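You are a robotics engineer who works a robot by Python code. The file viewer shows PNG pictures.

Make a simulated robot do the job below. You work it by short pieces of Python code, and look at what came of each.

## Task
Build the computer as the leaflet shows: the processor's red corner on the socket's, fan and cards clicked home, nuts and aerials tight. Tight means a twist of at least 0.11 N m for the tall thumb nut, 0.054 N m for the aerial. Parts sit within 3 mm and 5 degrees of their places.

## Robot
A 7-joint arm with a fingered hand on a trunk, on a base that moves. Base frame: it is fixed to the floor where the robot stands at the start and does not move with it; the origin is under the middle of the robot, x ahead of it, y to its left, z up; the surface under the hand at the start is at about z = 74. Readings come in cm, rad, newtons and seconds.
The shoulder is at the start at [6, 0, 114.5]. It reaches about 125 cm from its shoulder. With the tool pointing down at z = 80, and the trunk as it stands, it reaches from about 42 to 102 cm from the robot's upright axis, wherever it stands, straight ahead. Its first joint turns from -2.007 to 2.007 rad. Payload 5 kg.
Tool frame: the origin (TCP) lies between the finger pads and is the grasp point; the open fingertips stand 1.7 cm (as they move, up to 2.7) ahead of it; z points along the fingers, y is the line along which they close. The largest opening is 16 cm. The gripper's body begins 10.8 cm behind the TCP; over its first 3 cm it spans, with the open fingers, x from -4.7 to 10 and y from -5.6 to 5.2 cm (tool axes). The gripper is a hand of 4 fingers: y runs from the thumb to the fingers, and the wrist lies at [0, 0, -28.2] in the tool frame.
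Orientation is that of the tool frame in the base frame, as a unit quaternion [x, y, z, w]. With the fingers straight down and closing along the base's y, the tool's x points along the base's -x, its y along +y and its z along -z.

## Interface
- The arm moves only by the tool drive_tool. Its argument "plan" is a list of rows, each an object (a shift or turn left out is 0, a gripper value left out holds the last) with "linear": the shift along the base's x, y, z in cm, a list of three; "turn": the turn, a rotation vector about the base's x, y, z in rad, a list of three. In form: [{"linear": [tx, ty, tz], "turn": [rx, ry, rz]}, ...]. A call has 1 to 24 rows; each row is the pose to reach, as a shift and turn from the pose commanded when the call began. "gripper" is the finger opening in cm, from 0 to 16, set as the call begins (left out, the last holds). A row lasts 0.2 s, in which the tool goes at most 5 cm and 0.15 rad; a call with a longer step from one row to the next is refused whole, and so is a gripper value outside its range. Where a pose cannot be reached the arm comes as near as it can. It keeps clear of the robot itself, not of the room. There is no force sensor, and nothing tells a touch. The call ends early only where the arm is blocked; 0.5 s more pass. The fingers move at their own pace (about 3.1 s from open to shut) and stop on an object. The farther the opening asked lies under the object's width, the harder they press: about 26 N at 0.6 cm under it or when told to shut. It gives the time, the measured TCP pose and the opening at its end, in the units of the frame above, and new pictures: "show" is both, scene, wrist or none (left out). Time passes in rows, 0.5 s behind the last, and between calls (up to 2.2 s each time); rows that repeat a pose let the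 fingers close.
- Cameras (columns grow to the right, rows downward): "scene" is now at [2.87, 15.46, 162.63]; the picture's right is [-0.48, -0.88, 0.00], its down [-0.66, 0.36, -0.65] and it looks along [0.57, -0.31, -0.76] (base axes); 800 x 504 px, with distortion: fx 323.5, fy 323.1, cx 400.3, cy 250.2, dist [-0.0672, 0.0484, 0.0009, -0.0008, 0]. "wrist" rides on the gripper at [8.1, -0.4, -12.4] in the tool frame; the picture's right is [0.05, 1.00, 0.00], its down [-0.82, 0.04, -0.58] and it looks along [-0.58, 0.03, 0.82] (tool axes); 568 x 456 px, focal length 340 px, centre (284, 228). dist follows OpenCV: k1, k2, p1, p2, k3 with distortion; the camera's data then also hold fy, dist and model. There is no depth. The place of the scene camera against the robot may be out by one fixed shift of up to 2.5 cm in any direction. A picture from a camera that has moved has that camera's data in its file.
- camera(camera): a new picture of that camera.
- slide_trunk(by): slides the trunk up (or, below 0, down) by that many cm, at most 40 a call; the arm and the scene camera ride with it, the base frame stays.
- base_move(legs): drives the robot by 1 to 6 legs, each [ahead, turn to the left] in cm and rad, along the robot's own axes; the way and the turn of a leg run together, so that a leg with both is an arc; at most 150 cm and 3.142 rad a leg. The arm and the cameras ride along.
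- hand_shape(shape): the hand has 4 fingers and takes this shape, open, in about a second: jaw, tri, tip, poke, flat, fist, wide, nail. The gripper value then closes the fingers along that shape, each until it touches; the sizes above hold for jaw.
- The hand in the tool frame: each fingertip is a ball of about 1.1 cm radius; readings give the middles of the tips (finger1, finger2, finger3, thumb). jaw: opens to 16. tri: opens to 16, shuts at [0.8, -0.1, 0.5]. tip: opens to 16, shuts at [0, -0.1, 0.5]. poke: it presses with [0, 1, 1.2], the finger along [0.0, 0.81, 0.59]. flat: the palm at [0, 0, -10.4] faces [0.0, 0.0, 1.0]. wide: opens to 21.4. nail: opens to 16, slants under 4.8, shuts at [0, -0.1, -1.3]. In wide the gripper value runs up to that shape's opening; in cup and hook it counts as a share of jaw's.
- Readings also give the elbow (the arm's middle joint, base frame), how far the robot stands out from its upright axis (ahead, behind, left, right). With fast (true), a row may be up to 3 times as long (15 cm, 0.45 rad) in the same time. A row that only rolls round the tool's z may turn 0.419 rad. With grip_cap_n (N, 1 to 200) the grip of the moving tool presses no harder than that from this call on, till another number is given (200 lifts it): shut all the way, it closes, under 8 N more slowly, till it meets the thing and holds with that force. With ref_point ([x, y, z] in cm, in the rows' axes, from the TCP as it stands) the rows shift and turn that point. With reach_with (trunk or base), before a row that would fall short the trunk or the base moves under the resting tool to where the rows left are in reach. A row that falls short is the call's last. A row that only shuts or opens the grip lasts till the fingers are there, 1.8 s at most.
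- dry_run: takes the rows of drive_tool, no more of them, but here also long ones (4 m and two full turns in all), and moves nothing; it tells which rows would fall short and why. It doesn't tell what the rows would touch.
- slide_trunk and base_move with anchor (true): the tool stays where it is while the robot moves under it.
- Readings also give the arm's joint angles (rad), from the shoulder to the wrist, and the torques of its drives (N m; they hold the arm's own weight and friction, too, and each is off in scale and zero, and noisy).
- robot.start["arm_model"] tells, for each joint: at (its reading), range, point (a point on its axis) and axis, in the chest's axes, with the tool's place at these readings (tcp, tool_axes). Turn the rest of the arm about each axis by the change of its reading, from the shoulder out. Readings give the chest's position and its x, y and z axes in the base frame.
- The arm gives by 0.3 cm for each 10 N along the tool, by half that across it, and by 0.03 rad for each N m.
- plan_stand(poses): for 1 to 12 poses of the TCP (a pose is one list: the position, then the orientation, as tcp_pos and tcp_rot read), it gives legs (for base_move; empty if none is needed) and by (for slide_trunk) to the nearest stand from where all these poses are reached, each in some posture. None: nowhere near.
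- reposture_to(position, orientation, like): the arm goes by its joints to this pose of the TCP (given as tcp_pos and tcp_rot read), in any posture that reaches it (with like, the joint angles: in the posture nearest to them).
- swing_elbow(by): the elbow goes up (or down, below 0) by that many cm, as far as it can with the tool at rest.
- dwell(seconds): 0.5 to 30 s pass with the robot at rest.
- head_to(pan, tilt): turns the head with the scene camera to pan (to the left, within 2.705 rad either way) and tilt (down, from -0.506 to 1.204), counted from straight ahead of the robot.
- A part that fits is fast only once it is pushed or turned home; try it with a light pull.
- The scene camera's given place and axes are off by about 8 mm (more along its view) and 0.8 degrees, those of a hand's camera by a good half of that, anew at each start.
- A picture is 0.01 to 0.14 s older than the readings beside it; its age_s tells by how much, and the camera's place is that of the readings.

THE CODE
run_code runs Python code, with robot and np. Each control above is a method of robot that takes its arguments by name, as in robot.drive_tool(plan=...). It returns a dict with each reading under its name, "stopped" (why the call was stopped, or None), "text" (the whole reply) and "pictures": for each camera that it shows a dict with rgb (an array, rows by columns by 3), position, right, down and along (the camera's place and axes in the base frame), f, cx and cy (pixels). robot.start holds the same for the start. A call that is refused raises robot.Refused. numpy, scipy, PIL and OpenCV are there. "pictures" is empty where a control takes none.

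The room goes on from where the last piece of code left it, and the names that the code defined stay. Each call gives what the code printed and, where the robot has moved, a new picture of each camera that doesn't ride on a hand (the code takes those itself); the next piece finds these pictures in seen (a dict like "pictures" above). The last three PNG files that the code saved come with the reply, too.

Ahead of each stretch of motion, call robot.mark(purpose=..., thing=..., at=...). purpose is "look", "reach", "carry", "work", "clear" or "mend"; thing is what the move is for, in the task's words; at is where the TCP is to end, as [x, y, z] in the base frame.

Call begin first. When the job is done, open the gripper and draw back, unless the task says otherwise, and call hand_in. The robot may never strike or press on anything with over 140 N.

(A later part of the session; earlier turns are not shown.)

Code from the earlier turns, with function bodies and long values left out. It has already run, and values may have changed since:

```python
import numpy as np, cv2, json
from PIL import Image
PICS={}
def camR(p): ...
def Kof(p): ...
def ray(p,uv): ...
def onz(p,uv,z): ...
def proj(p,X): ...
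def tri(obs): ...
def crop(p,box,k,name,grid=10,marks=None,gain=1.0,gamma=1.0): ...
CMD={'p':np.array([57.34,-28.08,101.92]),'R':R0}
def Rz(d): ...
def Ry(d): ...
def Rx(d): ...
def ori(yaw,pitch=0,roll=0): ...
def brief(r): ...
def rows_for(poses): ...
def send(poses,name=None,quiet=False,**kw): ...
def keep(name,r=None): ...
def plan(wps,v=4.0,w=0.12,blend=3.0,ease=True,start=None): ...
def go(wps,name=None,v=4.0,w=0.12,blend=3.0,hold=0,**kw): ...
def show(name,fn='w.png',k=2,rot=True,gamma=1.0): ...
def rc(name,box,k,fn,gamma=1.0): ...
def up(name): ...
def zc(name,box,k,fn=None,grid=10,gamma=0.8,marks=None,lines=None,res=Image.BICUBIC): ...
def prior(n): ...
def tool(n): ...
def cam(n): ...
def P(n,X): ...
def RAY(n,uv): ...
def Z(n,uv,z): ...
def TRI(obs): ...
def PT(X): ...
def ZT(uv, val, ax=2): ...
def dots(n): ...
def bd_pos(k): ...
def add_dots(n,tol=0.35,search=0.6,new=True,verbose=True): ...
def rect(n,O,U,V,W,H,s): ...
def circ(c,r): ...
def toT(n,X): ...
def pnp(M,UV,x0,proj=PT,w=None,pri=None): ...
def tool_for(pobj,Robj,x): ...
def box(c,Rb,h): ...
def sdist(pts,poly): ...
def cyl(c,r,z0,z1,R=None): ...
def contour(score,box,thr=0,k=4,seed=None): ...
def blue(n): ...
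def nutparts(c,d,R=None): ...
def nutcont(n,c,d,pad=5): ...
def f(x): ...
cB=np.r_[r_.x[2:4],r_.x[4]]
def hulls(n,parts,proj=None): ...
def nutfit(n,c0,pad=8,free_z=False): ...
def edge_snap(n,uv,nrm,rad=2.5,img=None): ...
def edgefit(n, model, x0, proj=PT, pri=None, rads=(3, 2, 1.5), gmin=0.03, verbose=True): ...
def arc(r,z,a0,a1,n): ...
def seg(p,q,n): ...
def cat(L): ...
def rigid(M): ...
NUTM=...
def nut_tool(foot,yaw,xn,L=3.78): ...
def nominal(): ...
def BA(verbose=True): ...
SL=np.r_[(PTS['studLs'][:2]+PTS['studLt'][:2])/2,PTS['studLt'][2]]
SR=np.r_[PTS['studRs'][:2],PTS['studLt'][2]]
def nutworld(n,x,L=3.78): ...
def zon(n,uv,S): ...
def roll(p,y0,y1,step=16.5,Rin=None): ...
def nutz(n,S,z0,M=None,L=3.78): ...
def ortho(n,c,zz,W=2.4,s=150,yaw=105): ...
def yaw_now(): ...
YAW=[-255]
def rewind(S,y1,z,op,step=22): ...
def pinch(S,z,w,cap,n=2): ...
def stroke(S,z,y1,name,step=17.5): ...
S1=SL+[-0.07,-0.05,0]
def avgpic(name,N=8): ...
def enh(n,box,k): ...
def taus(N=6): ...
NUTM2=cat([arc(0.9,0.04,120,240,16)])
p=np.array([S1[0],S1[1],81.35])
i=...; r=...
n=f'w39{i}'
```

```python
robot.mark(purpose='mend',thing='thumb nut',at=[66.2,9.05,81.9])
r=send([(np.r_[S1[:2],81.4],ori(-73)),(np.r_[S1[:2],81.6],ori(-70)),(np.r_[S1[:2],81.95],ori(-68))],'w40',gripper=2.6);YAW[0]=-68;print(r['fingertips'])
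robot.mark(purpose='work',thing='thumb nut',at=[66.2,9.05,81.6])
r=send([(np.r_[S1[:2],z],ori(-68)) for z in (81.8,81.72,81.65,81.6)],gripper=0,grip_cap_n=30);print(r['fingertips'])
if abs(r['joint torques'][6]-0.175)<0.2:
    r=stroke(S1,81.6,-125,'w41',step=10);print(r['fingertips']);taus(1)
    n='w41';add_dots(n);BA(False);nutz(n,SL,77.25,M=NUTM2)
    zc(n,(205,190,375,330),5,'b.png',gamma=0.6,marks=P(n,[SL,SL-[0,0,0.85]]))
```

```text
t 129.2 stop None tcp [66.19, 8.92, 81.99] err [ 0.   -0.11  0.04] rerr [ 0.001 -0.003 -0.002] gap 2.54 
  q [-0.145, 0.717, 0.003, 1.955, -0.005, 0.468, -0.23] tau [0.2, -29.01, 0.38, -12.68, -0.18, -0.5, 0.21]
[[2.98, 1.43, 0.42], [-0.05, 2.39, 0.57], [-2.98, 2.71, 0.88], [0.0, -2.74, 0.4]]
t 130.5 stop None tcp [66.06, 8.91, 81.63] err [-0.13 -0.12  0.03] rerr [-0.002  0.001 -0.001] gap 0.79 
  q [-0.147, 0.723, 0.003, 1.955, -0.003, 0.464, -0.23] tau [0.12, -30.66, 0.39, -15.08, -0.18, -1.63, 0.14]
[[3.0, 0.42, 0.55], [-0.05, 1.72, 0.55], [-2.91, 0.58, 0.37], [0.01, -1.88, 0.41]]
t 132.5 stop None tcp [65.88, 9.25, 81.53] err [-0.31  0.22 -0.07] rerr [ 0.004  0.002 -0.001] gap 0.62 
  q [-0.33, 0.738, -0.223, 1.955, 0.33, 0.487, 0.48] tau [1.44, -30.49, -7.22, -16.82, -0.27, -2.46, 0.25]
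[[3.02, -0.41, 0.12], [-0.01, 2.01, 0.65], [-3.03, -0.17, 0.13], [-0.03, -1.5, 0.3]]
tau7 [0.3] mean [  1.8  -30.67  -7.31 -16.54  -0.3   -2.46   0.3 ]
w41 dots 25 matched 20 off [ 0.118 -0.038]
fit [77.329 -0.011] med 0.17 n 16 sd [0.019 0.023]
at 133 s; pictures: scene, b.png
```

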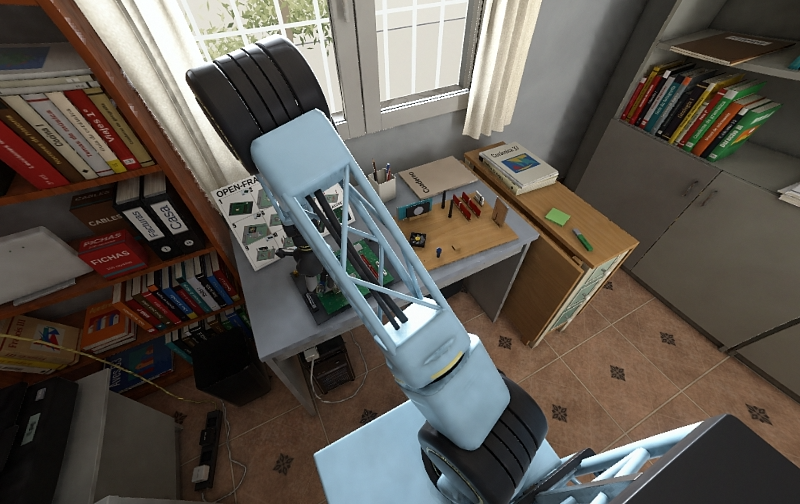

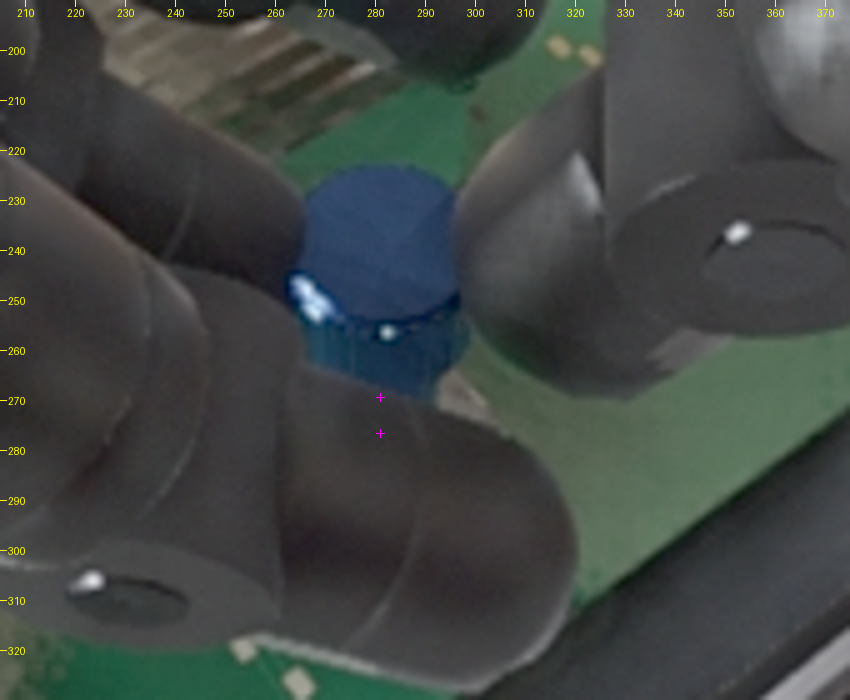

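```python
p=np.r_[S1[:2],81.6]
r=send([(p,ori(-125-d)) for d in (2,4,5.5,6.5,7.2,7.7,8.0)],'w42');YAW[0]=-133;print(r['fingertips']);taus(1)
avgpic('w42',4)
Image.fromarray(np.hstack([enh(n,(258,215,302,275),14) for n in ['w41','w42']])).save('a.png')
```

```text
t 134.4 stop None tcp [65.94, 9.23, 81.53] err [-0.25  0.2  -0.07] rerr [0.004 0.002 0.008] gap 0.58 
  q [-0.353, 0.742, -0.253, 1.953, 0.374, 0.494, 0.576] tau [3.33, -29.99, -10.6, -14.06, -0.63, -2.03, 0.28]
[[2.97, -0.5, 0.15], [0.08, 1.94, 0.7], [-3.03, -0.17, 0.13], [-0.03, -1.5, 0.3]]
tau7 [0.22] mean [  3.47 -29.81 -10.59 -14.01  -0.67  -1.99   0.22]
noise 4.3943540645689225
at 135 s; pictures: scene, a.png
```

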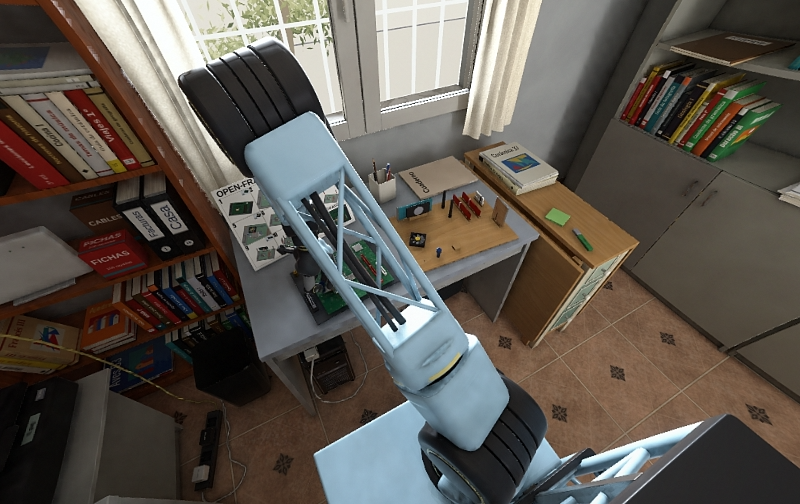

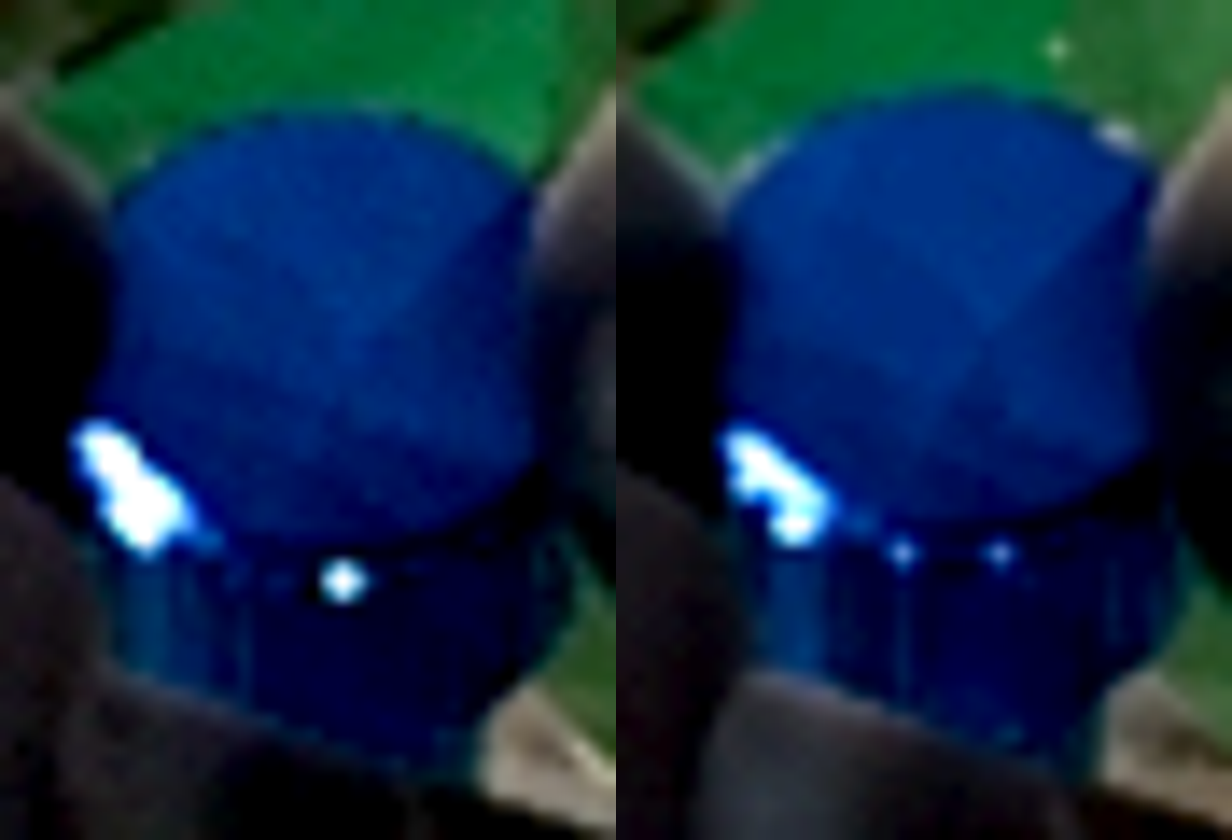

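```python
robot.mark(purpose='reach',thing='thumb nut',at=[66.2,9.05,81.05])
poses=[(np.r_[S1[:2],81.65],ori(-133)),(np.r_[S1[:2],81.9],ori(-133)),(np.r_[S1[:2],82.8],ori(-133)),(np.r_[S1[:2],83.8],ori(-130))]
r=send(poses,gripper=2.8,quiet=True)
r=robot.hand_shape(shape='tip');print(r['fingertips'])
r=go([(np.r_[S1[:2],83.8],ori(-75)),(np.r_[S1[:2],82.8],ori(-52))],'w43',w=0.115,gripper=2.8);YAW[0]=-52;print(r['fingertips'])
show('w43',gamma=0.7)
```

```text
[[2.92, 12.11, -1.22], [0.02, 8.9, 0.74], [-2.98, 12.24, -1.32], [-0.01, -8.95, 0.62]]
t 141.4 stop None tcp [66.24, 9.07, 82.63] err [ 0.05  0.04 -0.17] rerr [-0.004  0.002  0.001] gap 2.86 
  q [-0.096, 0.707, 0.068, 1.951, -0.099, 0.49, -0.428] tau [0.07, -29.56, 0.67, -12.53, -0.15, -0.66, 0.2]
[[3.05, 12.58, -1.44], [0.07, 2.25, 0.53], [-2.99, 12.47, -1.52], [0.0, -2.77, 0.38]]
at 141 s; pictures: scene, w.png
```

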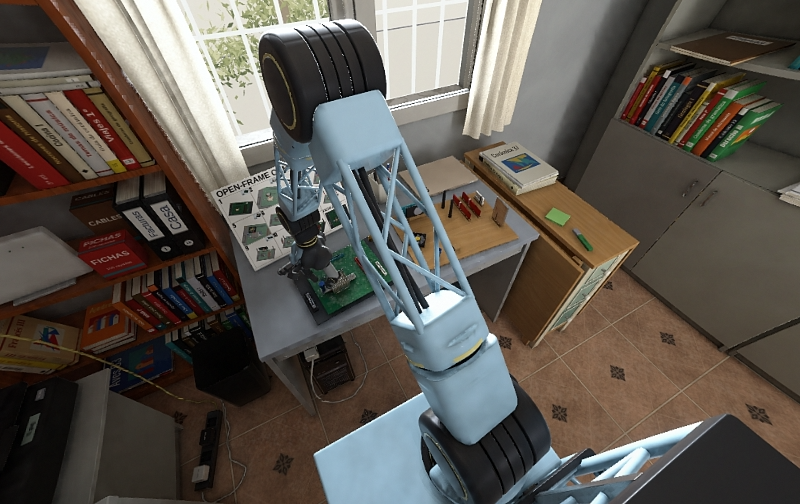

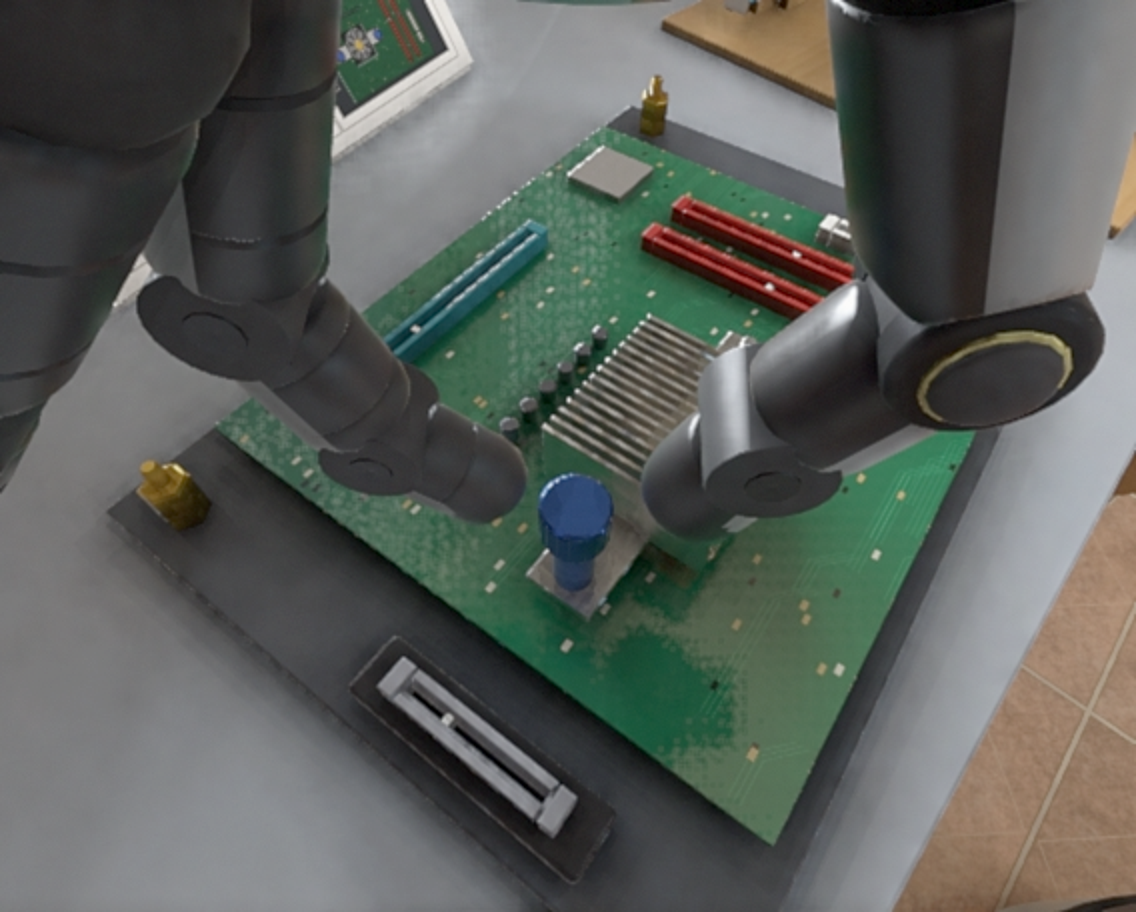

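```python
r=send([(np.r_[S1[:2],82.2],ori(-57)),(np.r_[S1[:2],81.5],ori(-60)),(np.r_[S1[:2],81.1],ori(-60))],quiet=False);YAW[0]=-60
robot.mark(purpose='work',thing='thumb nut',at=[66.2,9.05,81.1])
r=pinch(S1,81.1,0.5,200,n=3);brief(r);print(r['fingertips']);keep('w44',r)
p=np.r_[S1[:2],81.1]
r=send([(p,ori(-60-d)) for d in (3,9,16,22,26,28.5,29.6,30)],'w45');YAW[0]=-90;print(r['fingertips']);taus(1)
Image.fromarray(np.hstack([np.array(zc(n,(230,190,350,300),6,gamma=0.6)) for n in ['w44','w45']])).save('a.png')
```

```text
t 142.5 stop None tcp [66.22, 9.0, 81.15] err [ 0.03 -0.03  0.05] rerr [0.    0.    0.003] gap 2.88 
  q [-0.119, 0.735, 0.037, 1.95, -0.056, 0.461, -0.33] tau [0.09, -29.48, 0.75, -12.38, -0.25, -0.58, 0.11]
t 144.8 stop None tcp [66.21, 9.01, 81.01] err [ 0.02 -0.02 -0.09] rerr [ 0.002 -0.001  0.003] gap 1.22 
  q [-0.119, 0.735, 0.037, 1.951, -0.056, 0.457, -0.332] tau [-0.23, -30.9, 0.85, -13.21, -0.15, -0.73, 0.15]
[[2.96, 9.94, 0.27], [-0.03, 1.6, 0.58], [-3.06, 9.51, 0.45], [-0.08, -1.88, 0.37]]
t 146.7 stop None tcp [66.22, 9.03, 81.03] err [ 0.03 -0.   -0.07] rerr [ 0.001 -0.001  0.011] gap 1.22 
  q [-0.229, 0.737, -0.098, 1.951, 0.147, 0.459, 0.014] tau [-0.42, -31.78, -2.04, -13.71, 0.0, -0.97, 0.41]
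[[3.02, 9.87, 0.43], [-0.03, 1.6, 0.58], [-3.06, 9.51, 0.45], [-0.08, -1.88, 0.37]]
tau7 [0.4] mean [ -0.04 -31.18  -1.37 -13.81  -0.01  -0.94   0.4 ]
at 147 s; pictures: scene, a.png
```

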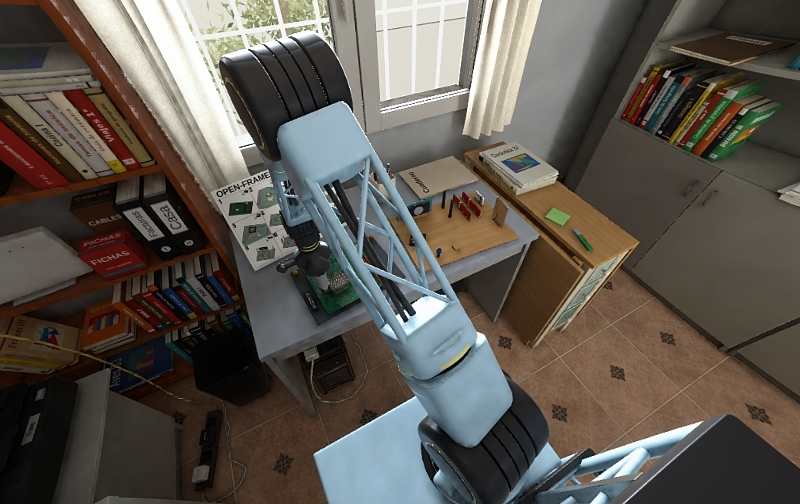

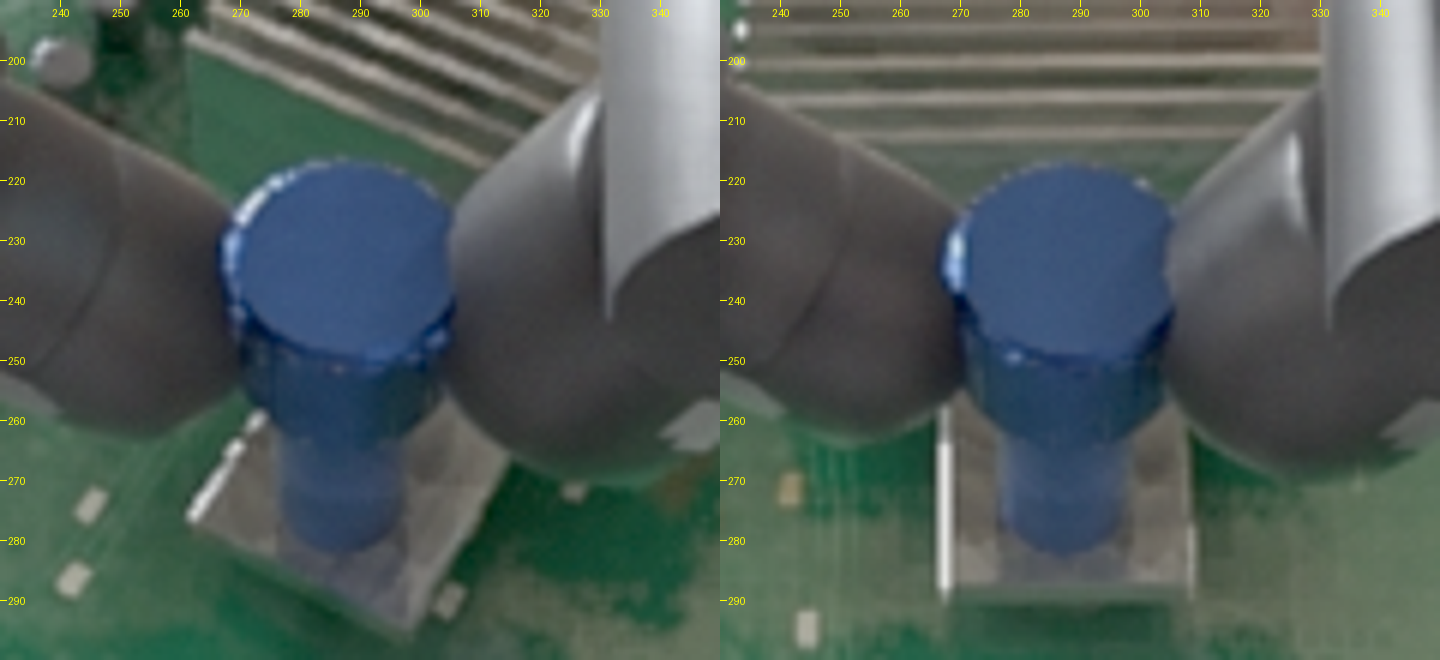

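```python
robot.mark(purpose='clear',thing='thumb nut',at=[66.2,9.05,84])
robot.mark(purpose='reach',thing='second thumb nut',at=[62.3,-32.4,78.4])
p=np.r_[S1[:2],81.1]
poses=[(p,ori(-89.5)),(p+[0,0,0.1],ori(-89.5))]+plan([(p+[0,0,3.5],ori(-89)),([65.5,2,86],ori(-80)),([62.5,-28,85],ori(-12)),([62.3,-32.4,81.6],ori(-10))],v=3.6,blend=2)
r=send(poses,'w46',gripper=3.0)
x,e=nutfit('w46',cB);print(x,e,cB,tool('w46')[0]-CMD['p'],r['fingertips'])
show('w46',gamma=0.7)
```

```text
t 151.2 stop None tcp [62.25, -32.41, 81.52] err [-0.05 -0.01 -0.08] rerr [ 0.004 -0.    -0.006] gap 3.17 
  q [0.73, 0.791, 0.269, 1.841, -0.354, 0.559, -1.625] tau [-0.28, -31.72, 4.36, -12.72, -0.23, -0.57, 0.19]
[ 62.442 -32.461] 0.29234357177836046 [ 62.304 -32.373  74.551] [ 0.008  0.04  -0.096] [[3.06, 12.47, -1.52], [-0.05, 2.65, 0.6], [-2.99, 12.32, -1.37], [0.09, -2.84, 0.38]]
at 151 s; pictures: scene, w.png
```

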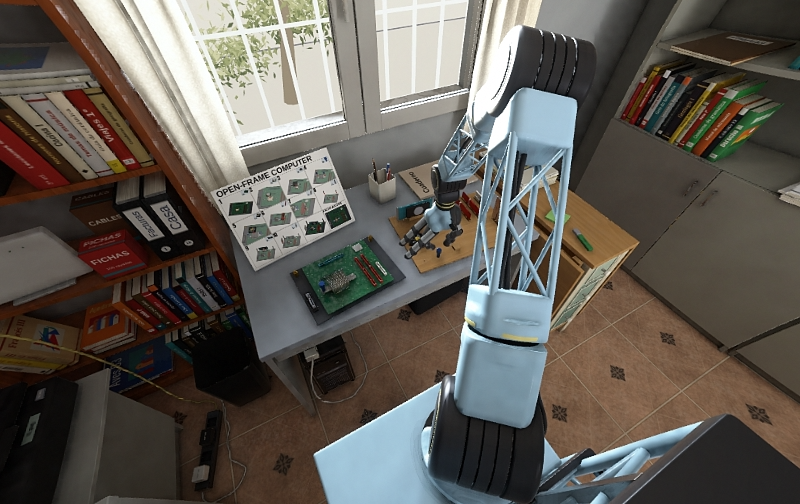

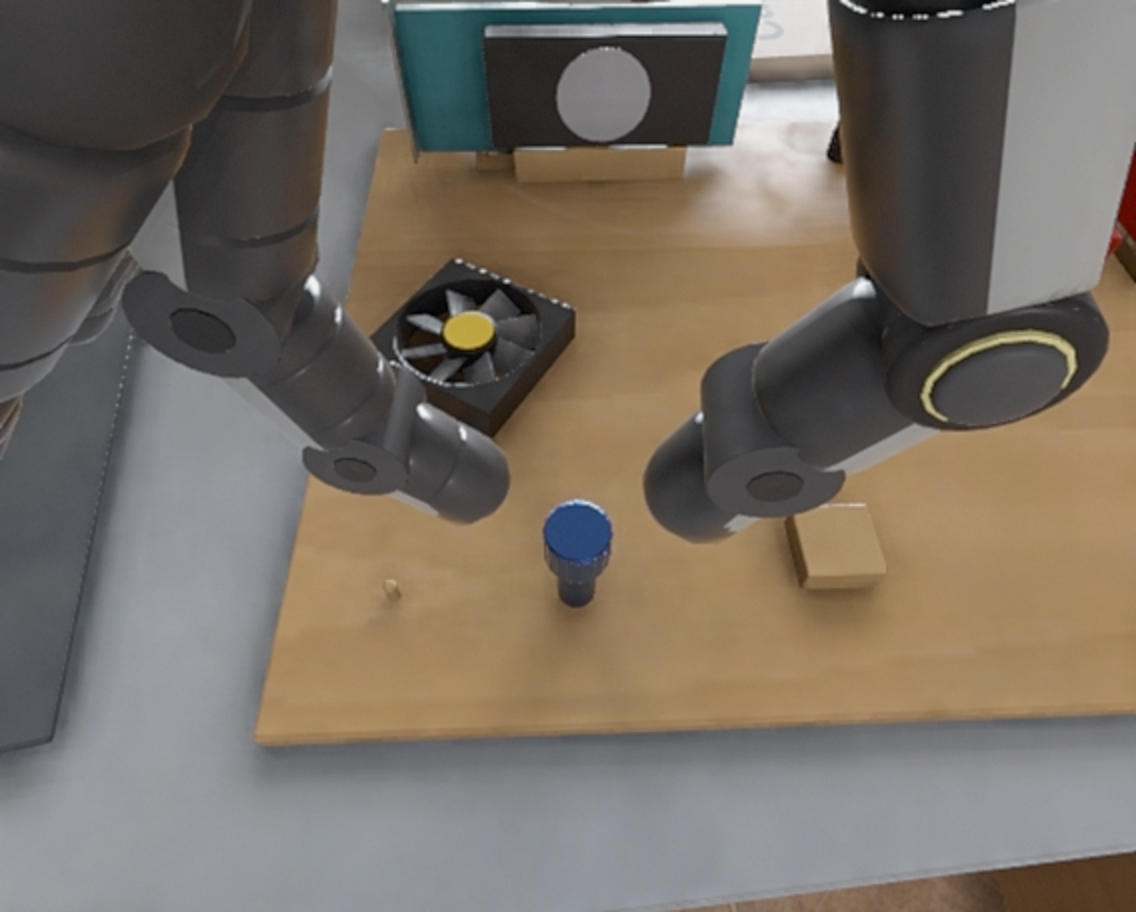

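```python
Rn=ori(-10)
r=go([([62.38,-32.45,78.56],Rn)],'w47',v=1.3)
x,e=nutfit('w47',np.r_[62.4,-32.45,74.6]);off=toT('w47',np.r_[x,78.38]);print(x,e,off)
if np.hypot(off[0],off[1])<0.25 and e<0.6:
    p=CMD['p'].copy()
    r=send([(p,Rn)]*3,'w48',gripper=0.9,grip_cap_n=12);print(r['fingertips'])
    robot.mark(purpose='carry',thing='second thumb nut',at=[67.2,-1.3,81.6])
    pt,Rt=nut_tool(SR+[0,0,1.0],-35,np.array([0,0,0.15,0,0]))
    r=go([(p+[0,0,3],Rn),([63.5,-26,85],ori(-14)),([67,-4,85],Rt),(pt,Rt)],'w49',v=3.0,blend=2);print(r['fingertips'])
    add_dots('w49');BA()
    xn2=edgefit('w49',rigid(NUTM),[0,0,0.15,0,0],pri=[1,1,0.05,10,10],rads=(5,3,2));print(nutworld('w49',xn2),SR,tool('w49')[0]-CMD['p'])
    show('w49',gamma=0.7);zc('w49',(235,200,335,330),8,'a.png',gamma=0.6,marks=np.vstack([edgefit.q,P('w49',[SR])]))
```

```text
t 152.6 stop None tcp [62.38, -32.52, 78.8] err [ 0.   -0.07  0.24] rerr [ 0.002 -0.002  0.002] gap 3.17 
  q [0.716, 0.838, 0.251, 1.831, -0.374, 0.52, -1.618] tau [-0.05, -31.93, 3.75, -12.23, -0.27, -0.57, 0.21]
[ 62.519 -32.532] 0.38808636077754954 [-0.075 -0.057  0.328]
t 154.1 stop None tcp [62.38, -32.52, 78.8] err [ 0.   -0.07  0.24] rerr [ 0.002 -0.002  0.002] gap 1.75 
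  q [0.716, 0.838, 0.251, 1.831, -0.374, 0.52, -1.618] tau [0.43, -31.95, 4.27, -12.38, -0.17, -0.48, 0.14]
[[3.09, 11.19, -0.5], [0.08, 1.54, 0.41], [-3.06, 11.16, -0.32], [-0.06, -1.88, 0.29]]
t 157.6 stop None tcp [67.18, -1.18, 83.1] err [-0.03  0.1   0.12] rerr [ 0.003 -0.005  0.002] gap 1.66 
  q [0.124, 0.705, 0.131, 1.948, -0.175, 0.496, -0.829] tau [0.28, -29.4, 2.25, -12.49, -0.15, -0.65, 0.13]
[[3.04, 9.5, 0.46], [0.08, 1.54, 0.41], [-2.95, 9.6, 0.49], [-0.06, -1.88, 0.29]]
w49 dots 26 matched 21 off [ 0.011 -0.01 ]
mount [  8.357  -0.238 -12.622] rot [-0.015 -0.    -0.01 ] f 340.08 zb 75.883 med px 0.1 n 958 pose rms [0.048 0.042 0.037 0.001 0.001 0.001]
fit [-0.083 -0.056  0.158  1.222  2.313] med 0.2 n 50 sd [0.048 0.015 0.059 0.341 0.473]
(array([67.269, -1.197, 82.974]), array([67.11 , -1.165, 79.197])) [67.213 -1.283 78.052] [0.02  0.178 0.15 ]
at 158 s; pictures: scene, w.png, a.png
```

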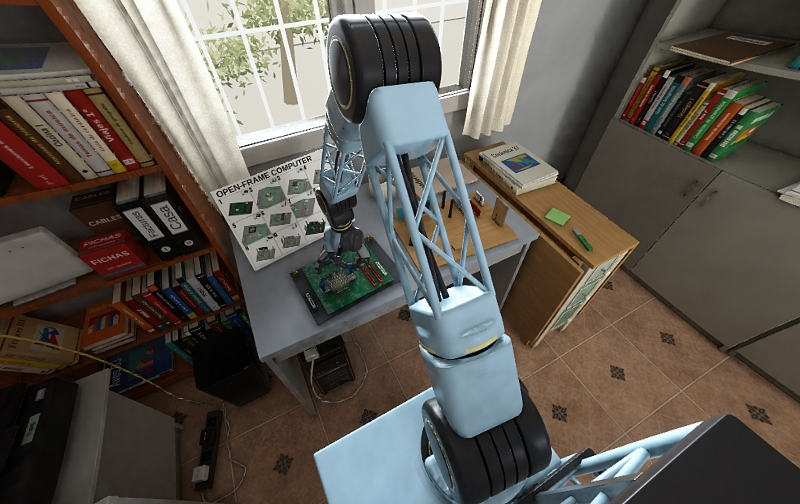

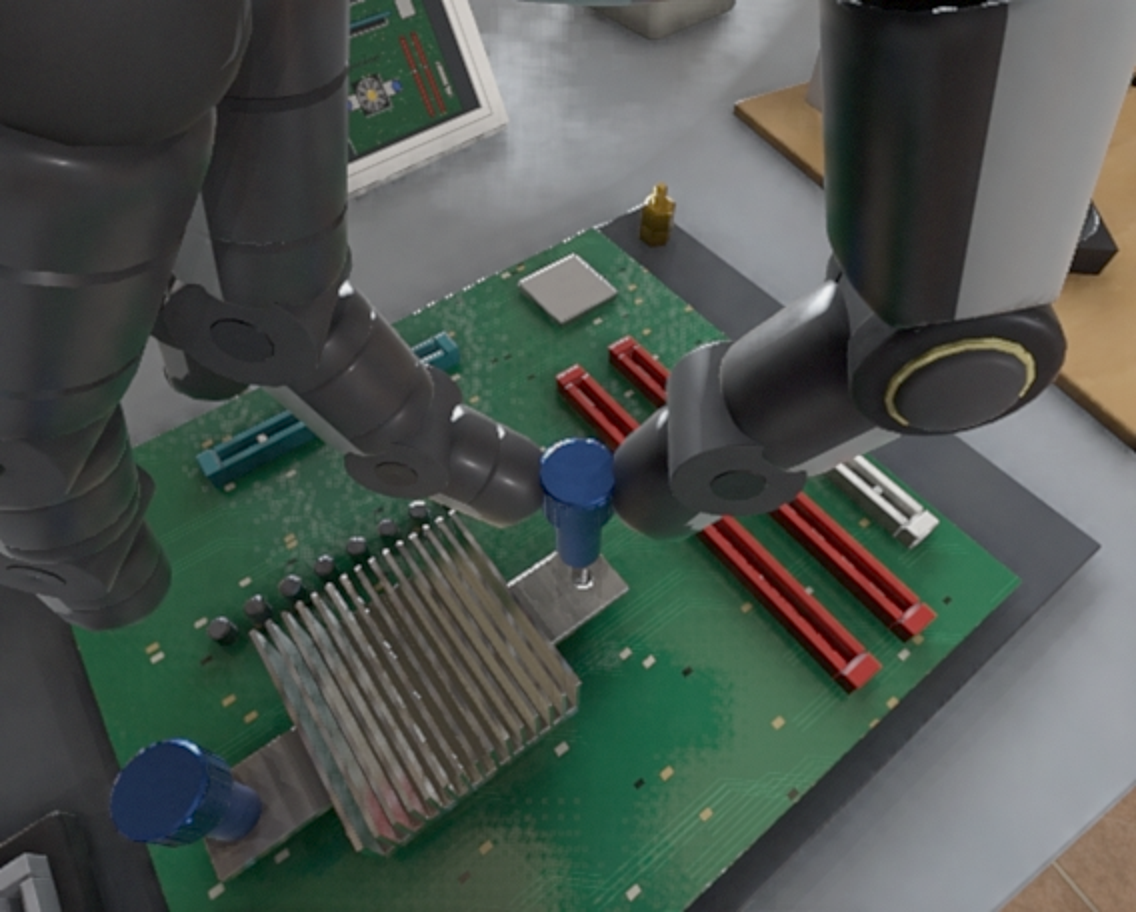

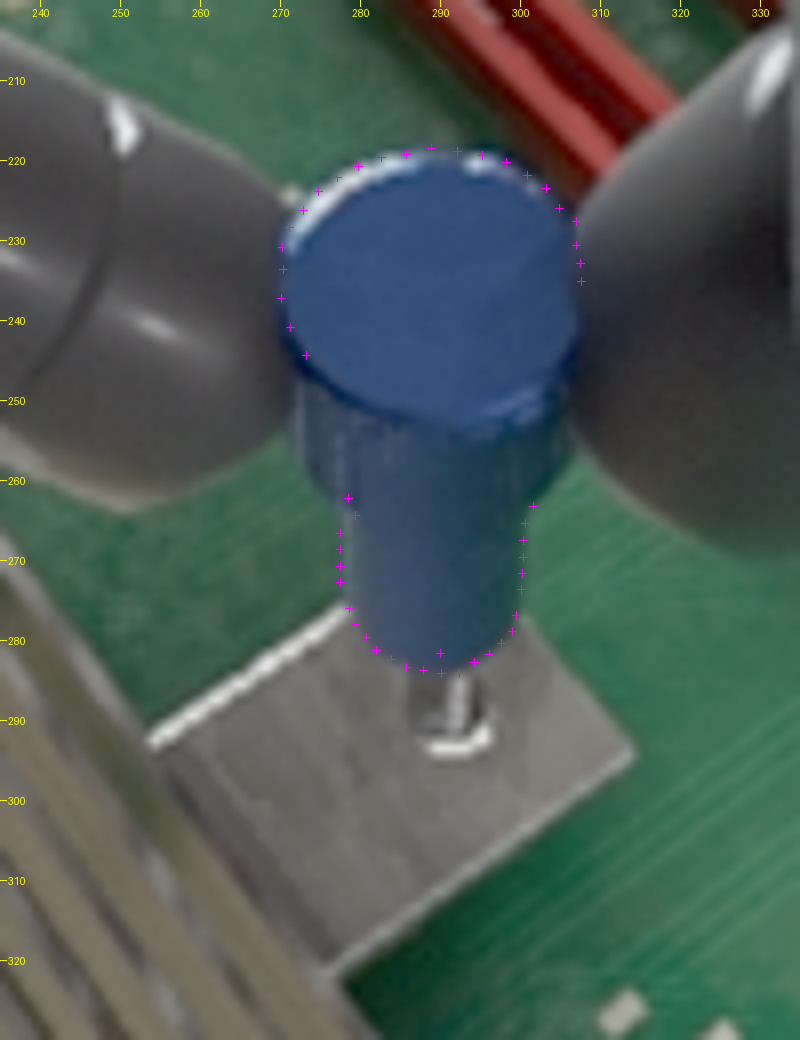

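```python
p=np.r_[CMD['p'][:2]+[0.08,-0.11],0]
robot.mark(purpose='work',thing='second thumb nut',at=[67.2,-1.3,81.6])
r=send([(p+[0,0,z],Rt) for z in (82.7,82.3,82.0,81.75,81.52)],'w50');YAW[0]=-35
add_dots('w50');BA(False)
xn2=edgefit('w50',rigid(NUTM),[-0.08,-0.05,0.15,1,2],pri=[0.01,1,1,10,10]);print(nutworld('w50',xn2),SR,tool('w50')[0],CMD['p']);nutz('w50',SR,77.7)
zc('w50',(235,200,335,330),8,'a.png',gamma=0.6,marks=P('w50',[SR,SR-[0,0,0.85]]))
```

```text
t 158.9 stop None tcp [67.3, -1.38, 81.61] err [0.01 0.01 0.09] rerr [ 0.003 -0.003  0.002] gap 1.66 
  q [0.124, 0.733, 0.127, 1.943, -0.18, 0.475, -0.829] tau [0.29, -30.3, 1.54, -12.66, -0.22, -0.61, 0.19]
w50 dots 26 matched 25 off [ 0.083 -0.008]
fit [-0.081 -0.046  0.142  1.451  3.574] med 0.19 n 50 sd [0.012 0.013 0.025 0.306 0.397]
(array([67.418, -1.383, 81.453]), array([67.181, -1.312, 77.681])) [67.213 -1.283 78.052] [67.378 -1.299 81.594] [67.293 -1.393 81.52 ]
fit [77.729 -0.02 ] med 0.39 n 50 sd [0.021 0.009]
at 159 s; pictures: scene, a.png
```

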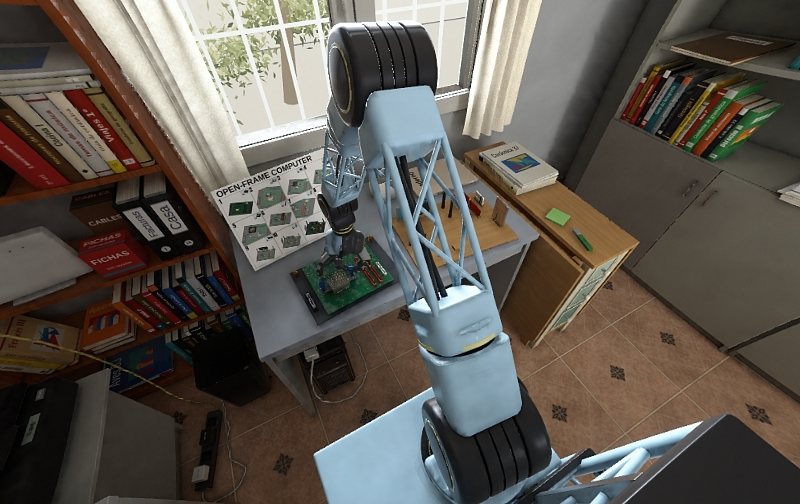

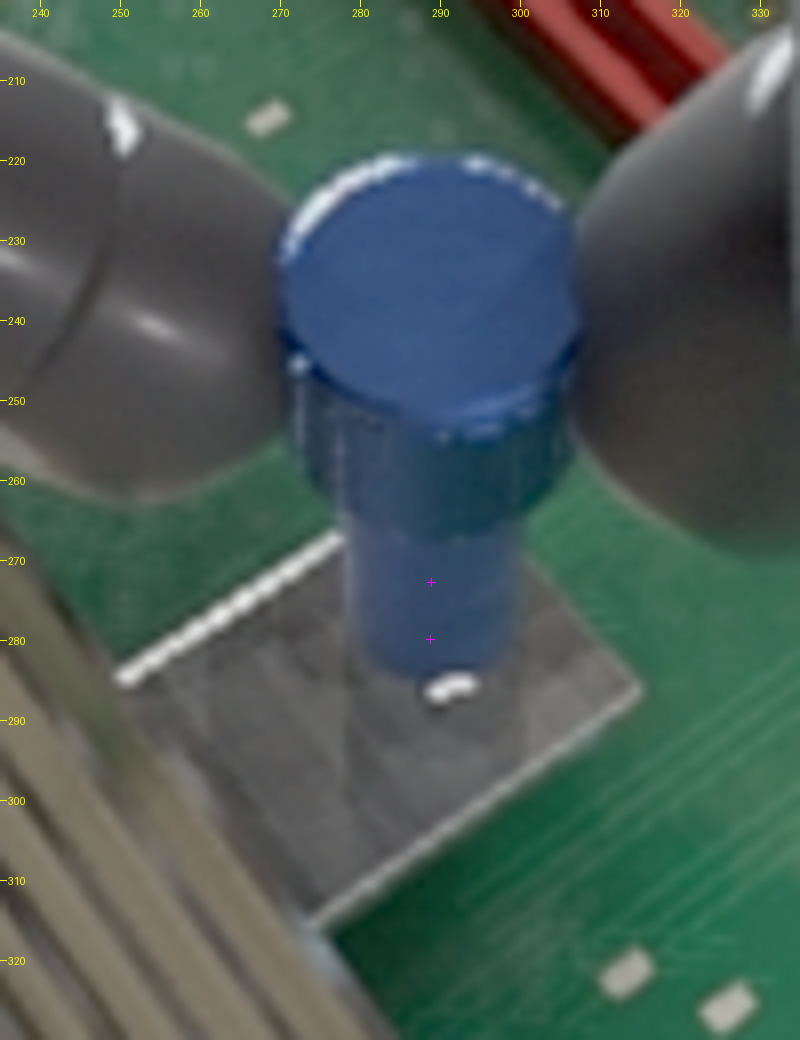

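```python
S2=SR+[-0.05,-0.05,0]
p=np.r_[S2[:2],81.52]
r=send([(p,ori(-35))]+roll(p,-35,-275,17.5),'w51');YAW[0]=-275;print(r['fingertips'])
add_dots('w51');BA(False);print(tool('w51')[0],CMD['p']);nutz('w51',SR,77.6);nutz('w51',SR,77.6,M=NUTM2)
show('w51',gamma=0.7)
```

```text
t 162.6 stop None tcp [67.03, -1.29, 81.51] err [-0.13  0.04 -0.01] rerr [-0.001  0.001 -0.002] gap 1.52 
  q [-0.597, 0.932, -0.812, 1.944, 1.026, 0.75, 2.388] tau [1.03, -29.76, -16.82, -12.29, -0.19, -1.32, 0.01]
[[3.04, 9.5, 0.46], [0.04, 1.73, 0.65], [-2.95, 9.6, 0.49], [0.0, -1.89, 0.41]]
w51 dots 33 matched 30 off [0.029 0.09 ]
[67.185 -1.23  81.555] [67.163 -1.333 81.52 ]
fit [77.613  0.013] med 0.33 n 47 sd [0.018 0.01 ]
fit [77.627  0.032] med 0.2 n 16 sd [0.018 0.017]
at 163 s; pictures: scene, w.png
```

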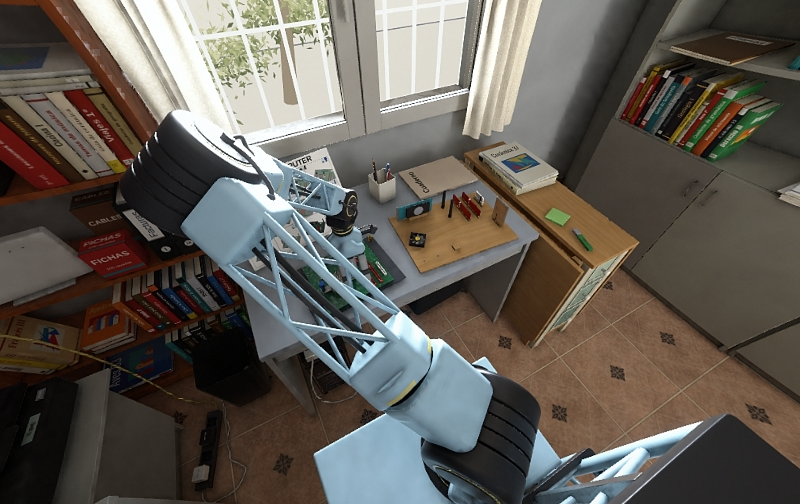

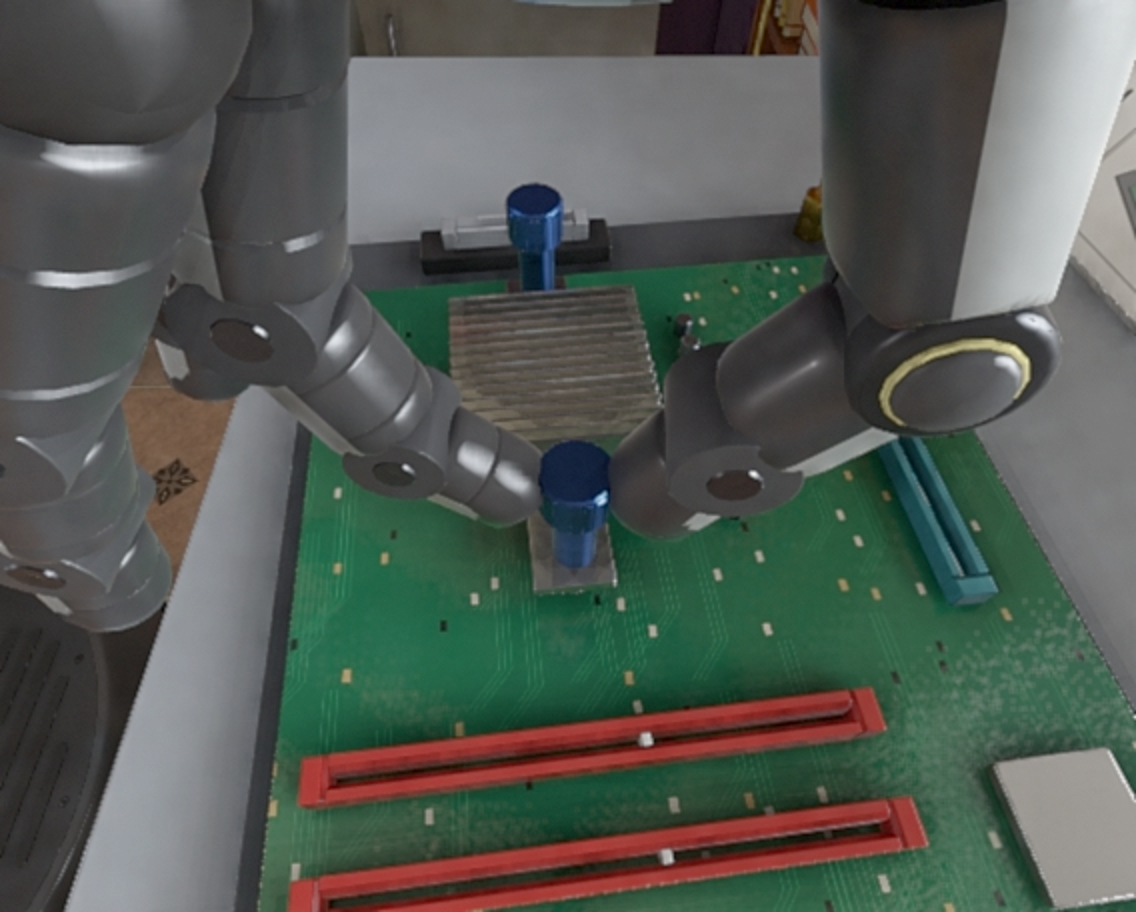

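```python
for i in range(4):
    r=rewind(S2,-35,81.85,2.5)
    r=pinch(S2,81.58,1.0,12)
    n=f'w52{i}';r=stroke(S2,81.58,-275,n);print(r['fingertips'])
    add_dots(n,verbose=False);BA(False);z=nutz(n,SR,77.5-0.07*i)[0]
    if r['joint torques'][6]>0.3 or r['stopped'] or abs(z-(77.55-0.067*i))>0.12: break
zc(n,(205,190,375,330),5,'b.png',gamma=0.6,marks=P(n,[SR,SR-[0,0,0.85]]))
```

```text
t 170.5 stop None tcp [67.16, -1.24, 81.62] err [-0.    0.09  0.04] rerr [ 0.003 -0.    -0.003] gap 1.64 
  q [-0.606, 0.935, -0.827, 1.943, 1.033, 0.764, 2.384] tau [-0.14, -29.28, -15.73, -12.25, 0.03, -1.1, 0.11]
[[3.05, 10.8, -0.1], [-0.09, 1.71, 0.59], [-3.02, 9.53, 0.53], [-0.05, -1.91, 0.29]]
fit [77.561  0.038] med 0.62 n 48 sd [0.019 0.012]
t 178.5 stop None tcp [67.2, -1.27, 81.67] err [0.04 0.06 0.09] rerr [-0.    -0.003 -0.003] gap 1.54 
  q [-0.609, 0.941, -0.829, 1.946, 1.044, 0.761, 2.377] tau [0.66, -29.4, -15.63, -11.59, -0.13, -0.75, 0.12]
[[3.01, 9.59, 0.39], [-0.05, 1.73, 0.55], [-2.97, 9.37, 0.53], [-0.02, -1.94, 0.31]]
fit [77.5    0.033] med 0.31 n 46 sd [0.017 0.011]
t 186.7 stop None tcp [67.13, -1.26, 81.64] err [-0.03  0.07  0.06] rerr [ 0.002  0.004 -0.003] gap 1.58 
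  q [-0.607, 0.941, -0.829, 1.939, 1.031, 0.77, 2.389] tau [1.4, -29.24, -16.77, -11.09, -0.29, -1.17, -0.04]
[[3.04, 9.48, 0.39], [0.01, 1.7, 0.63], [-3.01, 9.44, 0.51], [-0.05, -1.92, 0.36]]
fit [77.441 -0.001] med 0.38 n 47 sd [0.02  0.012]
t 194.6 stop None tcp [67.0, -1.31, 81.73] err [-0.16  0.02  0.15] rerr [ 0.004  0.001 -0.007] gap 1.47 
  q [-0.611, 0.942, -0.836, 1.944, 1.047, 0.771, 2.375] tau [-0.06, -30.67, -17.02, -13.33, 0.17, -1.42, 0.11]
[[2.97, 9.56, 0.42], [-0.06, 1.73, 0.63], [-3.04, 9.47, 0.43], [0.02, -2.02, 0.27]]
fit [77.402  0.047] med 0.6 n 48 sd [0.018 0.017]
at 195 s; pictures: scene, b.png
```

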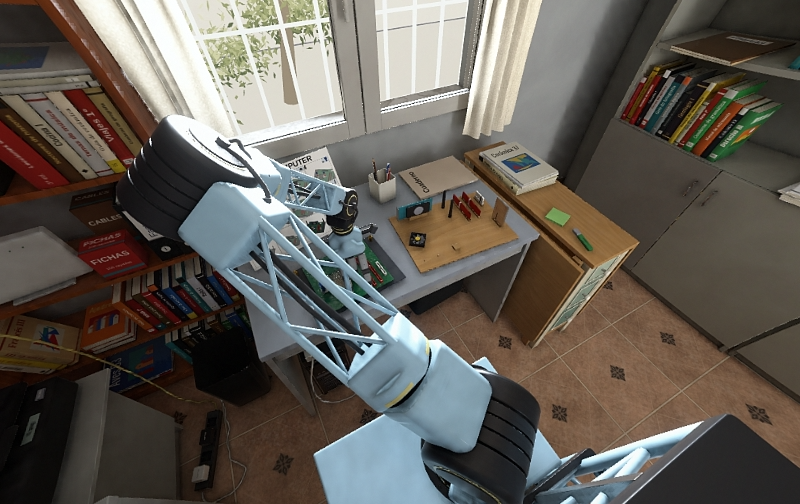

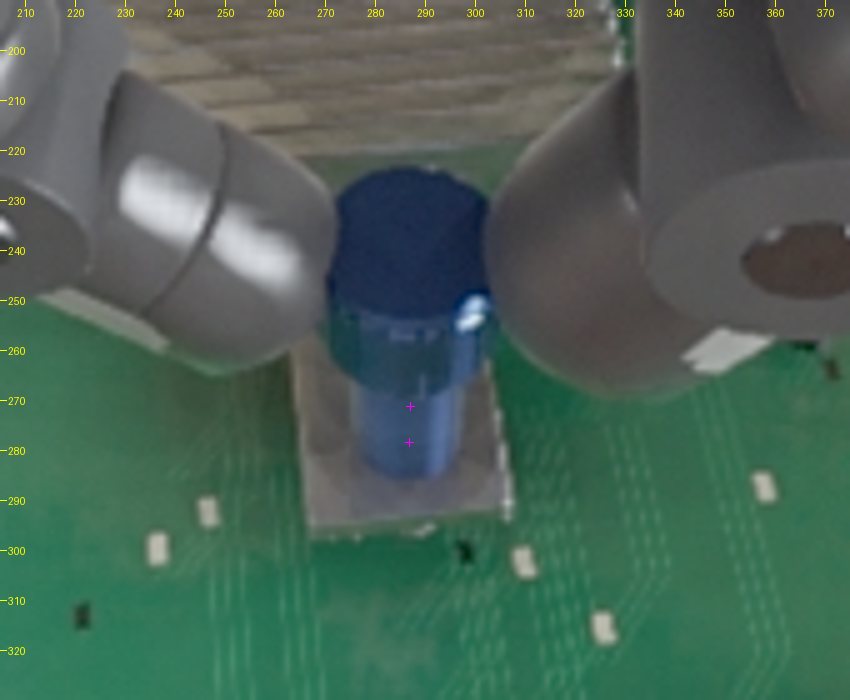

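```python
r=rewind(S2,-35,81.85,2.5);brief(r)
r=pinch(S2,81.52,0.5,200,n=3);brief(r)
for i,y in enumerate([-120,-200,-275]):
    n=f'w53{i}';r=stroke(S2,81.52,y,n,step=15);print(r['fingertips'])
    add_dots(n,verbose=False);BA(False);z=nutz(n,SR,77.35)[0]
    if r['joint torques'][6]>0.28: break
zc(n,(205,190,375,330),5,'b.png',gamma=0.6,marks=P(n,[SR,SR-[0,0,0.85]]))
```

```text
t 198.0 stop None tcp [67.18, -1.25, 82.0] err [0.02 0.08 0.15] rerr [-0.002  0.001  0.003] gap 2.4 
  q [0.082, 0.721, 0.08, 1.944, -0.124, 0.482, -0.876] tau [0.11, -29.6, 0.41, -12.7, -0.18, -0.49, 0.2]
t 199.0 stop None tcp [67.02, -1.43, 81.61] err [-0.14 -0.1   0.09] rerr [-0.004 -0.001 -0.001] gap 1.32 
  q [0.084, 0.728, 0.079, 1.944, -0.122, 0.475, -0.873] tau [0.46, -29.88, 0.9, -12.48, -0.24, -0.48, 0.13]
t 201.1 stop None tcp [67.03, -1.42, 81.59] err [-0.13 -0.09  0.07] rerr [-0.003  0.001 -0.009] gap 1.31 
  q [-0.183, 0.745, -0.258, 1.944, 0.368, 0.501, 0.197] tau [0.28, -31.7, -4.24, -14.92, -0.03, -1.53, 0.19]
[[2.98, 9.51, 0.53], [0.02, 1.58, 0.57], [-3.02, 9.43, 0.38], [-0.03, -1.88, 0.43]]
fit [77.351 -0.049] med 0.58 n 44 sd [0.023 0.012]
t 202.8 stop None tcp [67.0, -1.39, 81.57] err [-0.16 -0.06  0.05] rerr [ 0.002  0.002 -0.009] gap 1.31 
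  q [-0.429, 0.827, -0.579, 1.943, 0.78, 0.613, 1.258] tau [0.16, -29.85, -10.97, -13.79, -0.01, -1.3, 0.09]
[[2.98, 9.51, 0.53], [0.02, 1.58, 0.57], [-3.02, 9.43, 0.38], [-0.03, -1.88, 0.43]]
fit [77.426 -0.049] med 0.24 n 46 sd [0.019 0.008]
t 204.7 stop None tcp [67.15, -1.33, 81.54] err [-0.01  0.    0.02] rerr [ 0.002  0.004 -0.005] gap 1.27 
  q [-0.618, 0.953, -0.846, 1.941, 1.052, 0.782, 2.375] tau [0.34, -30.7, -17.09, -13.59, 0.24, -1.52, 0.09]
[[2.98, 9.51, 0.53], [0.02, 1.58, 0.57], [-3.02, 9.43, 0.38], [-0.06, -1.81, 0.33]]
fit [77.331  0.037] med 0.44 n 44 sd [0.018 0.016]
at 205 s; pictures: scene, b.png
```

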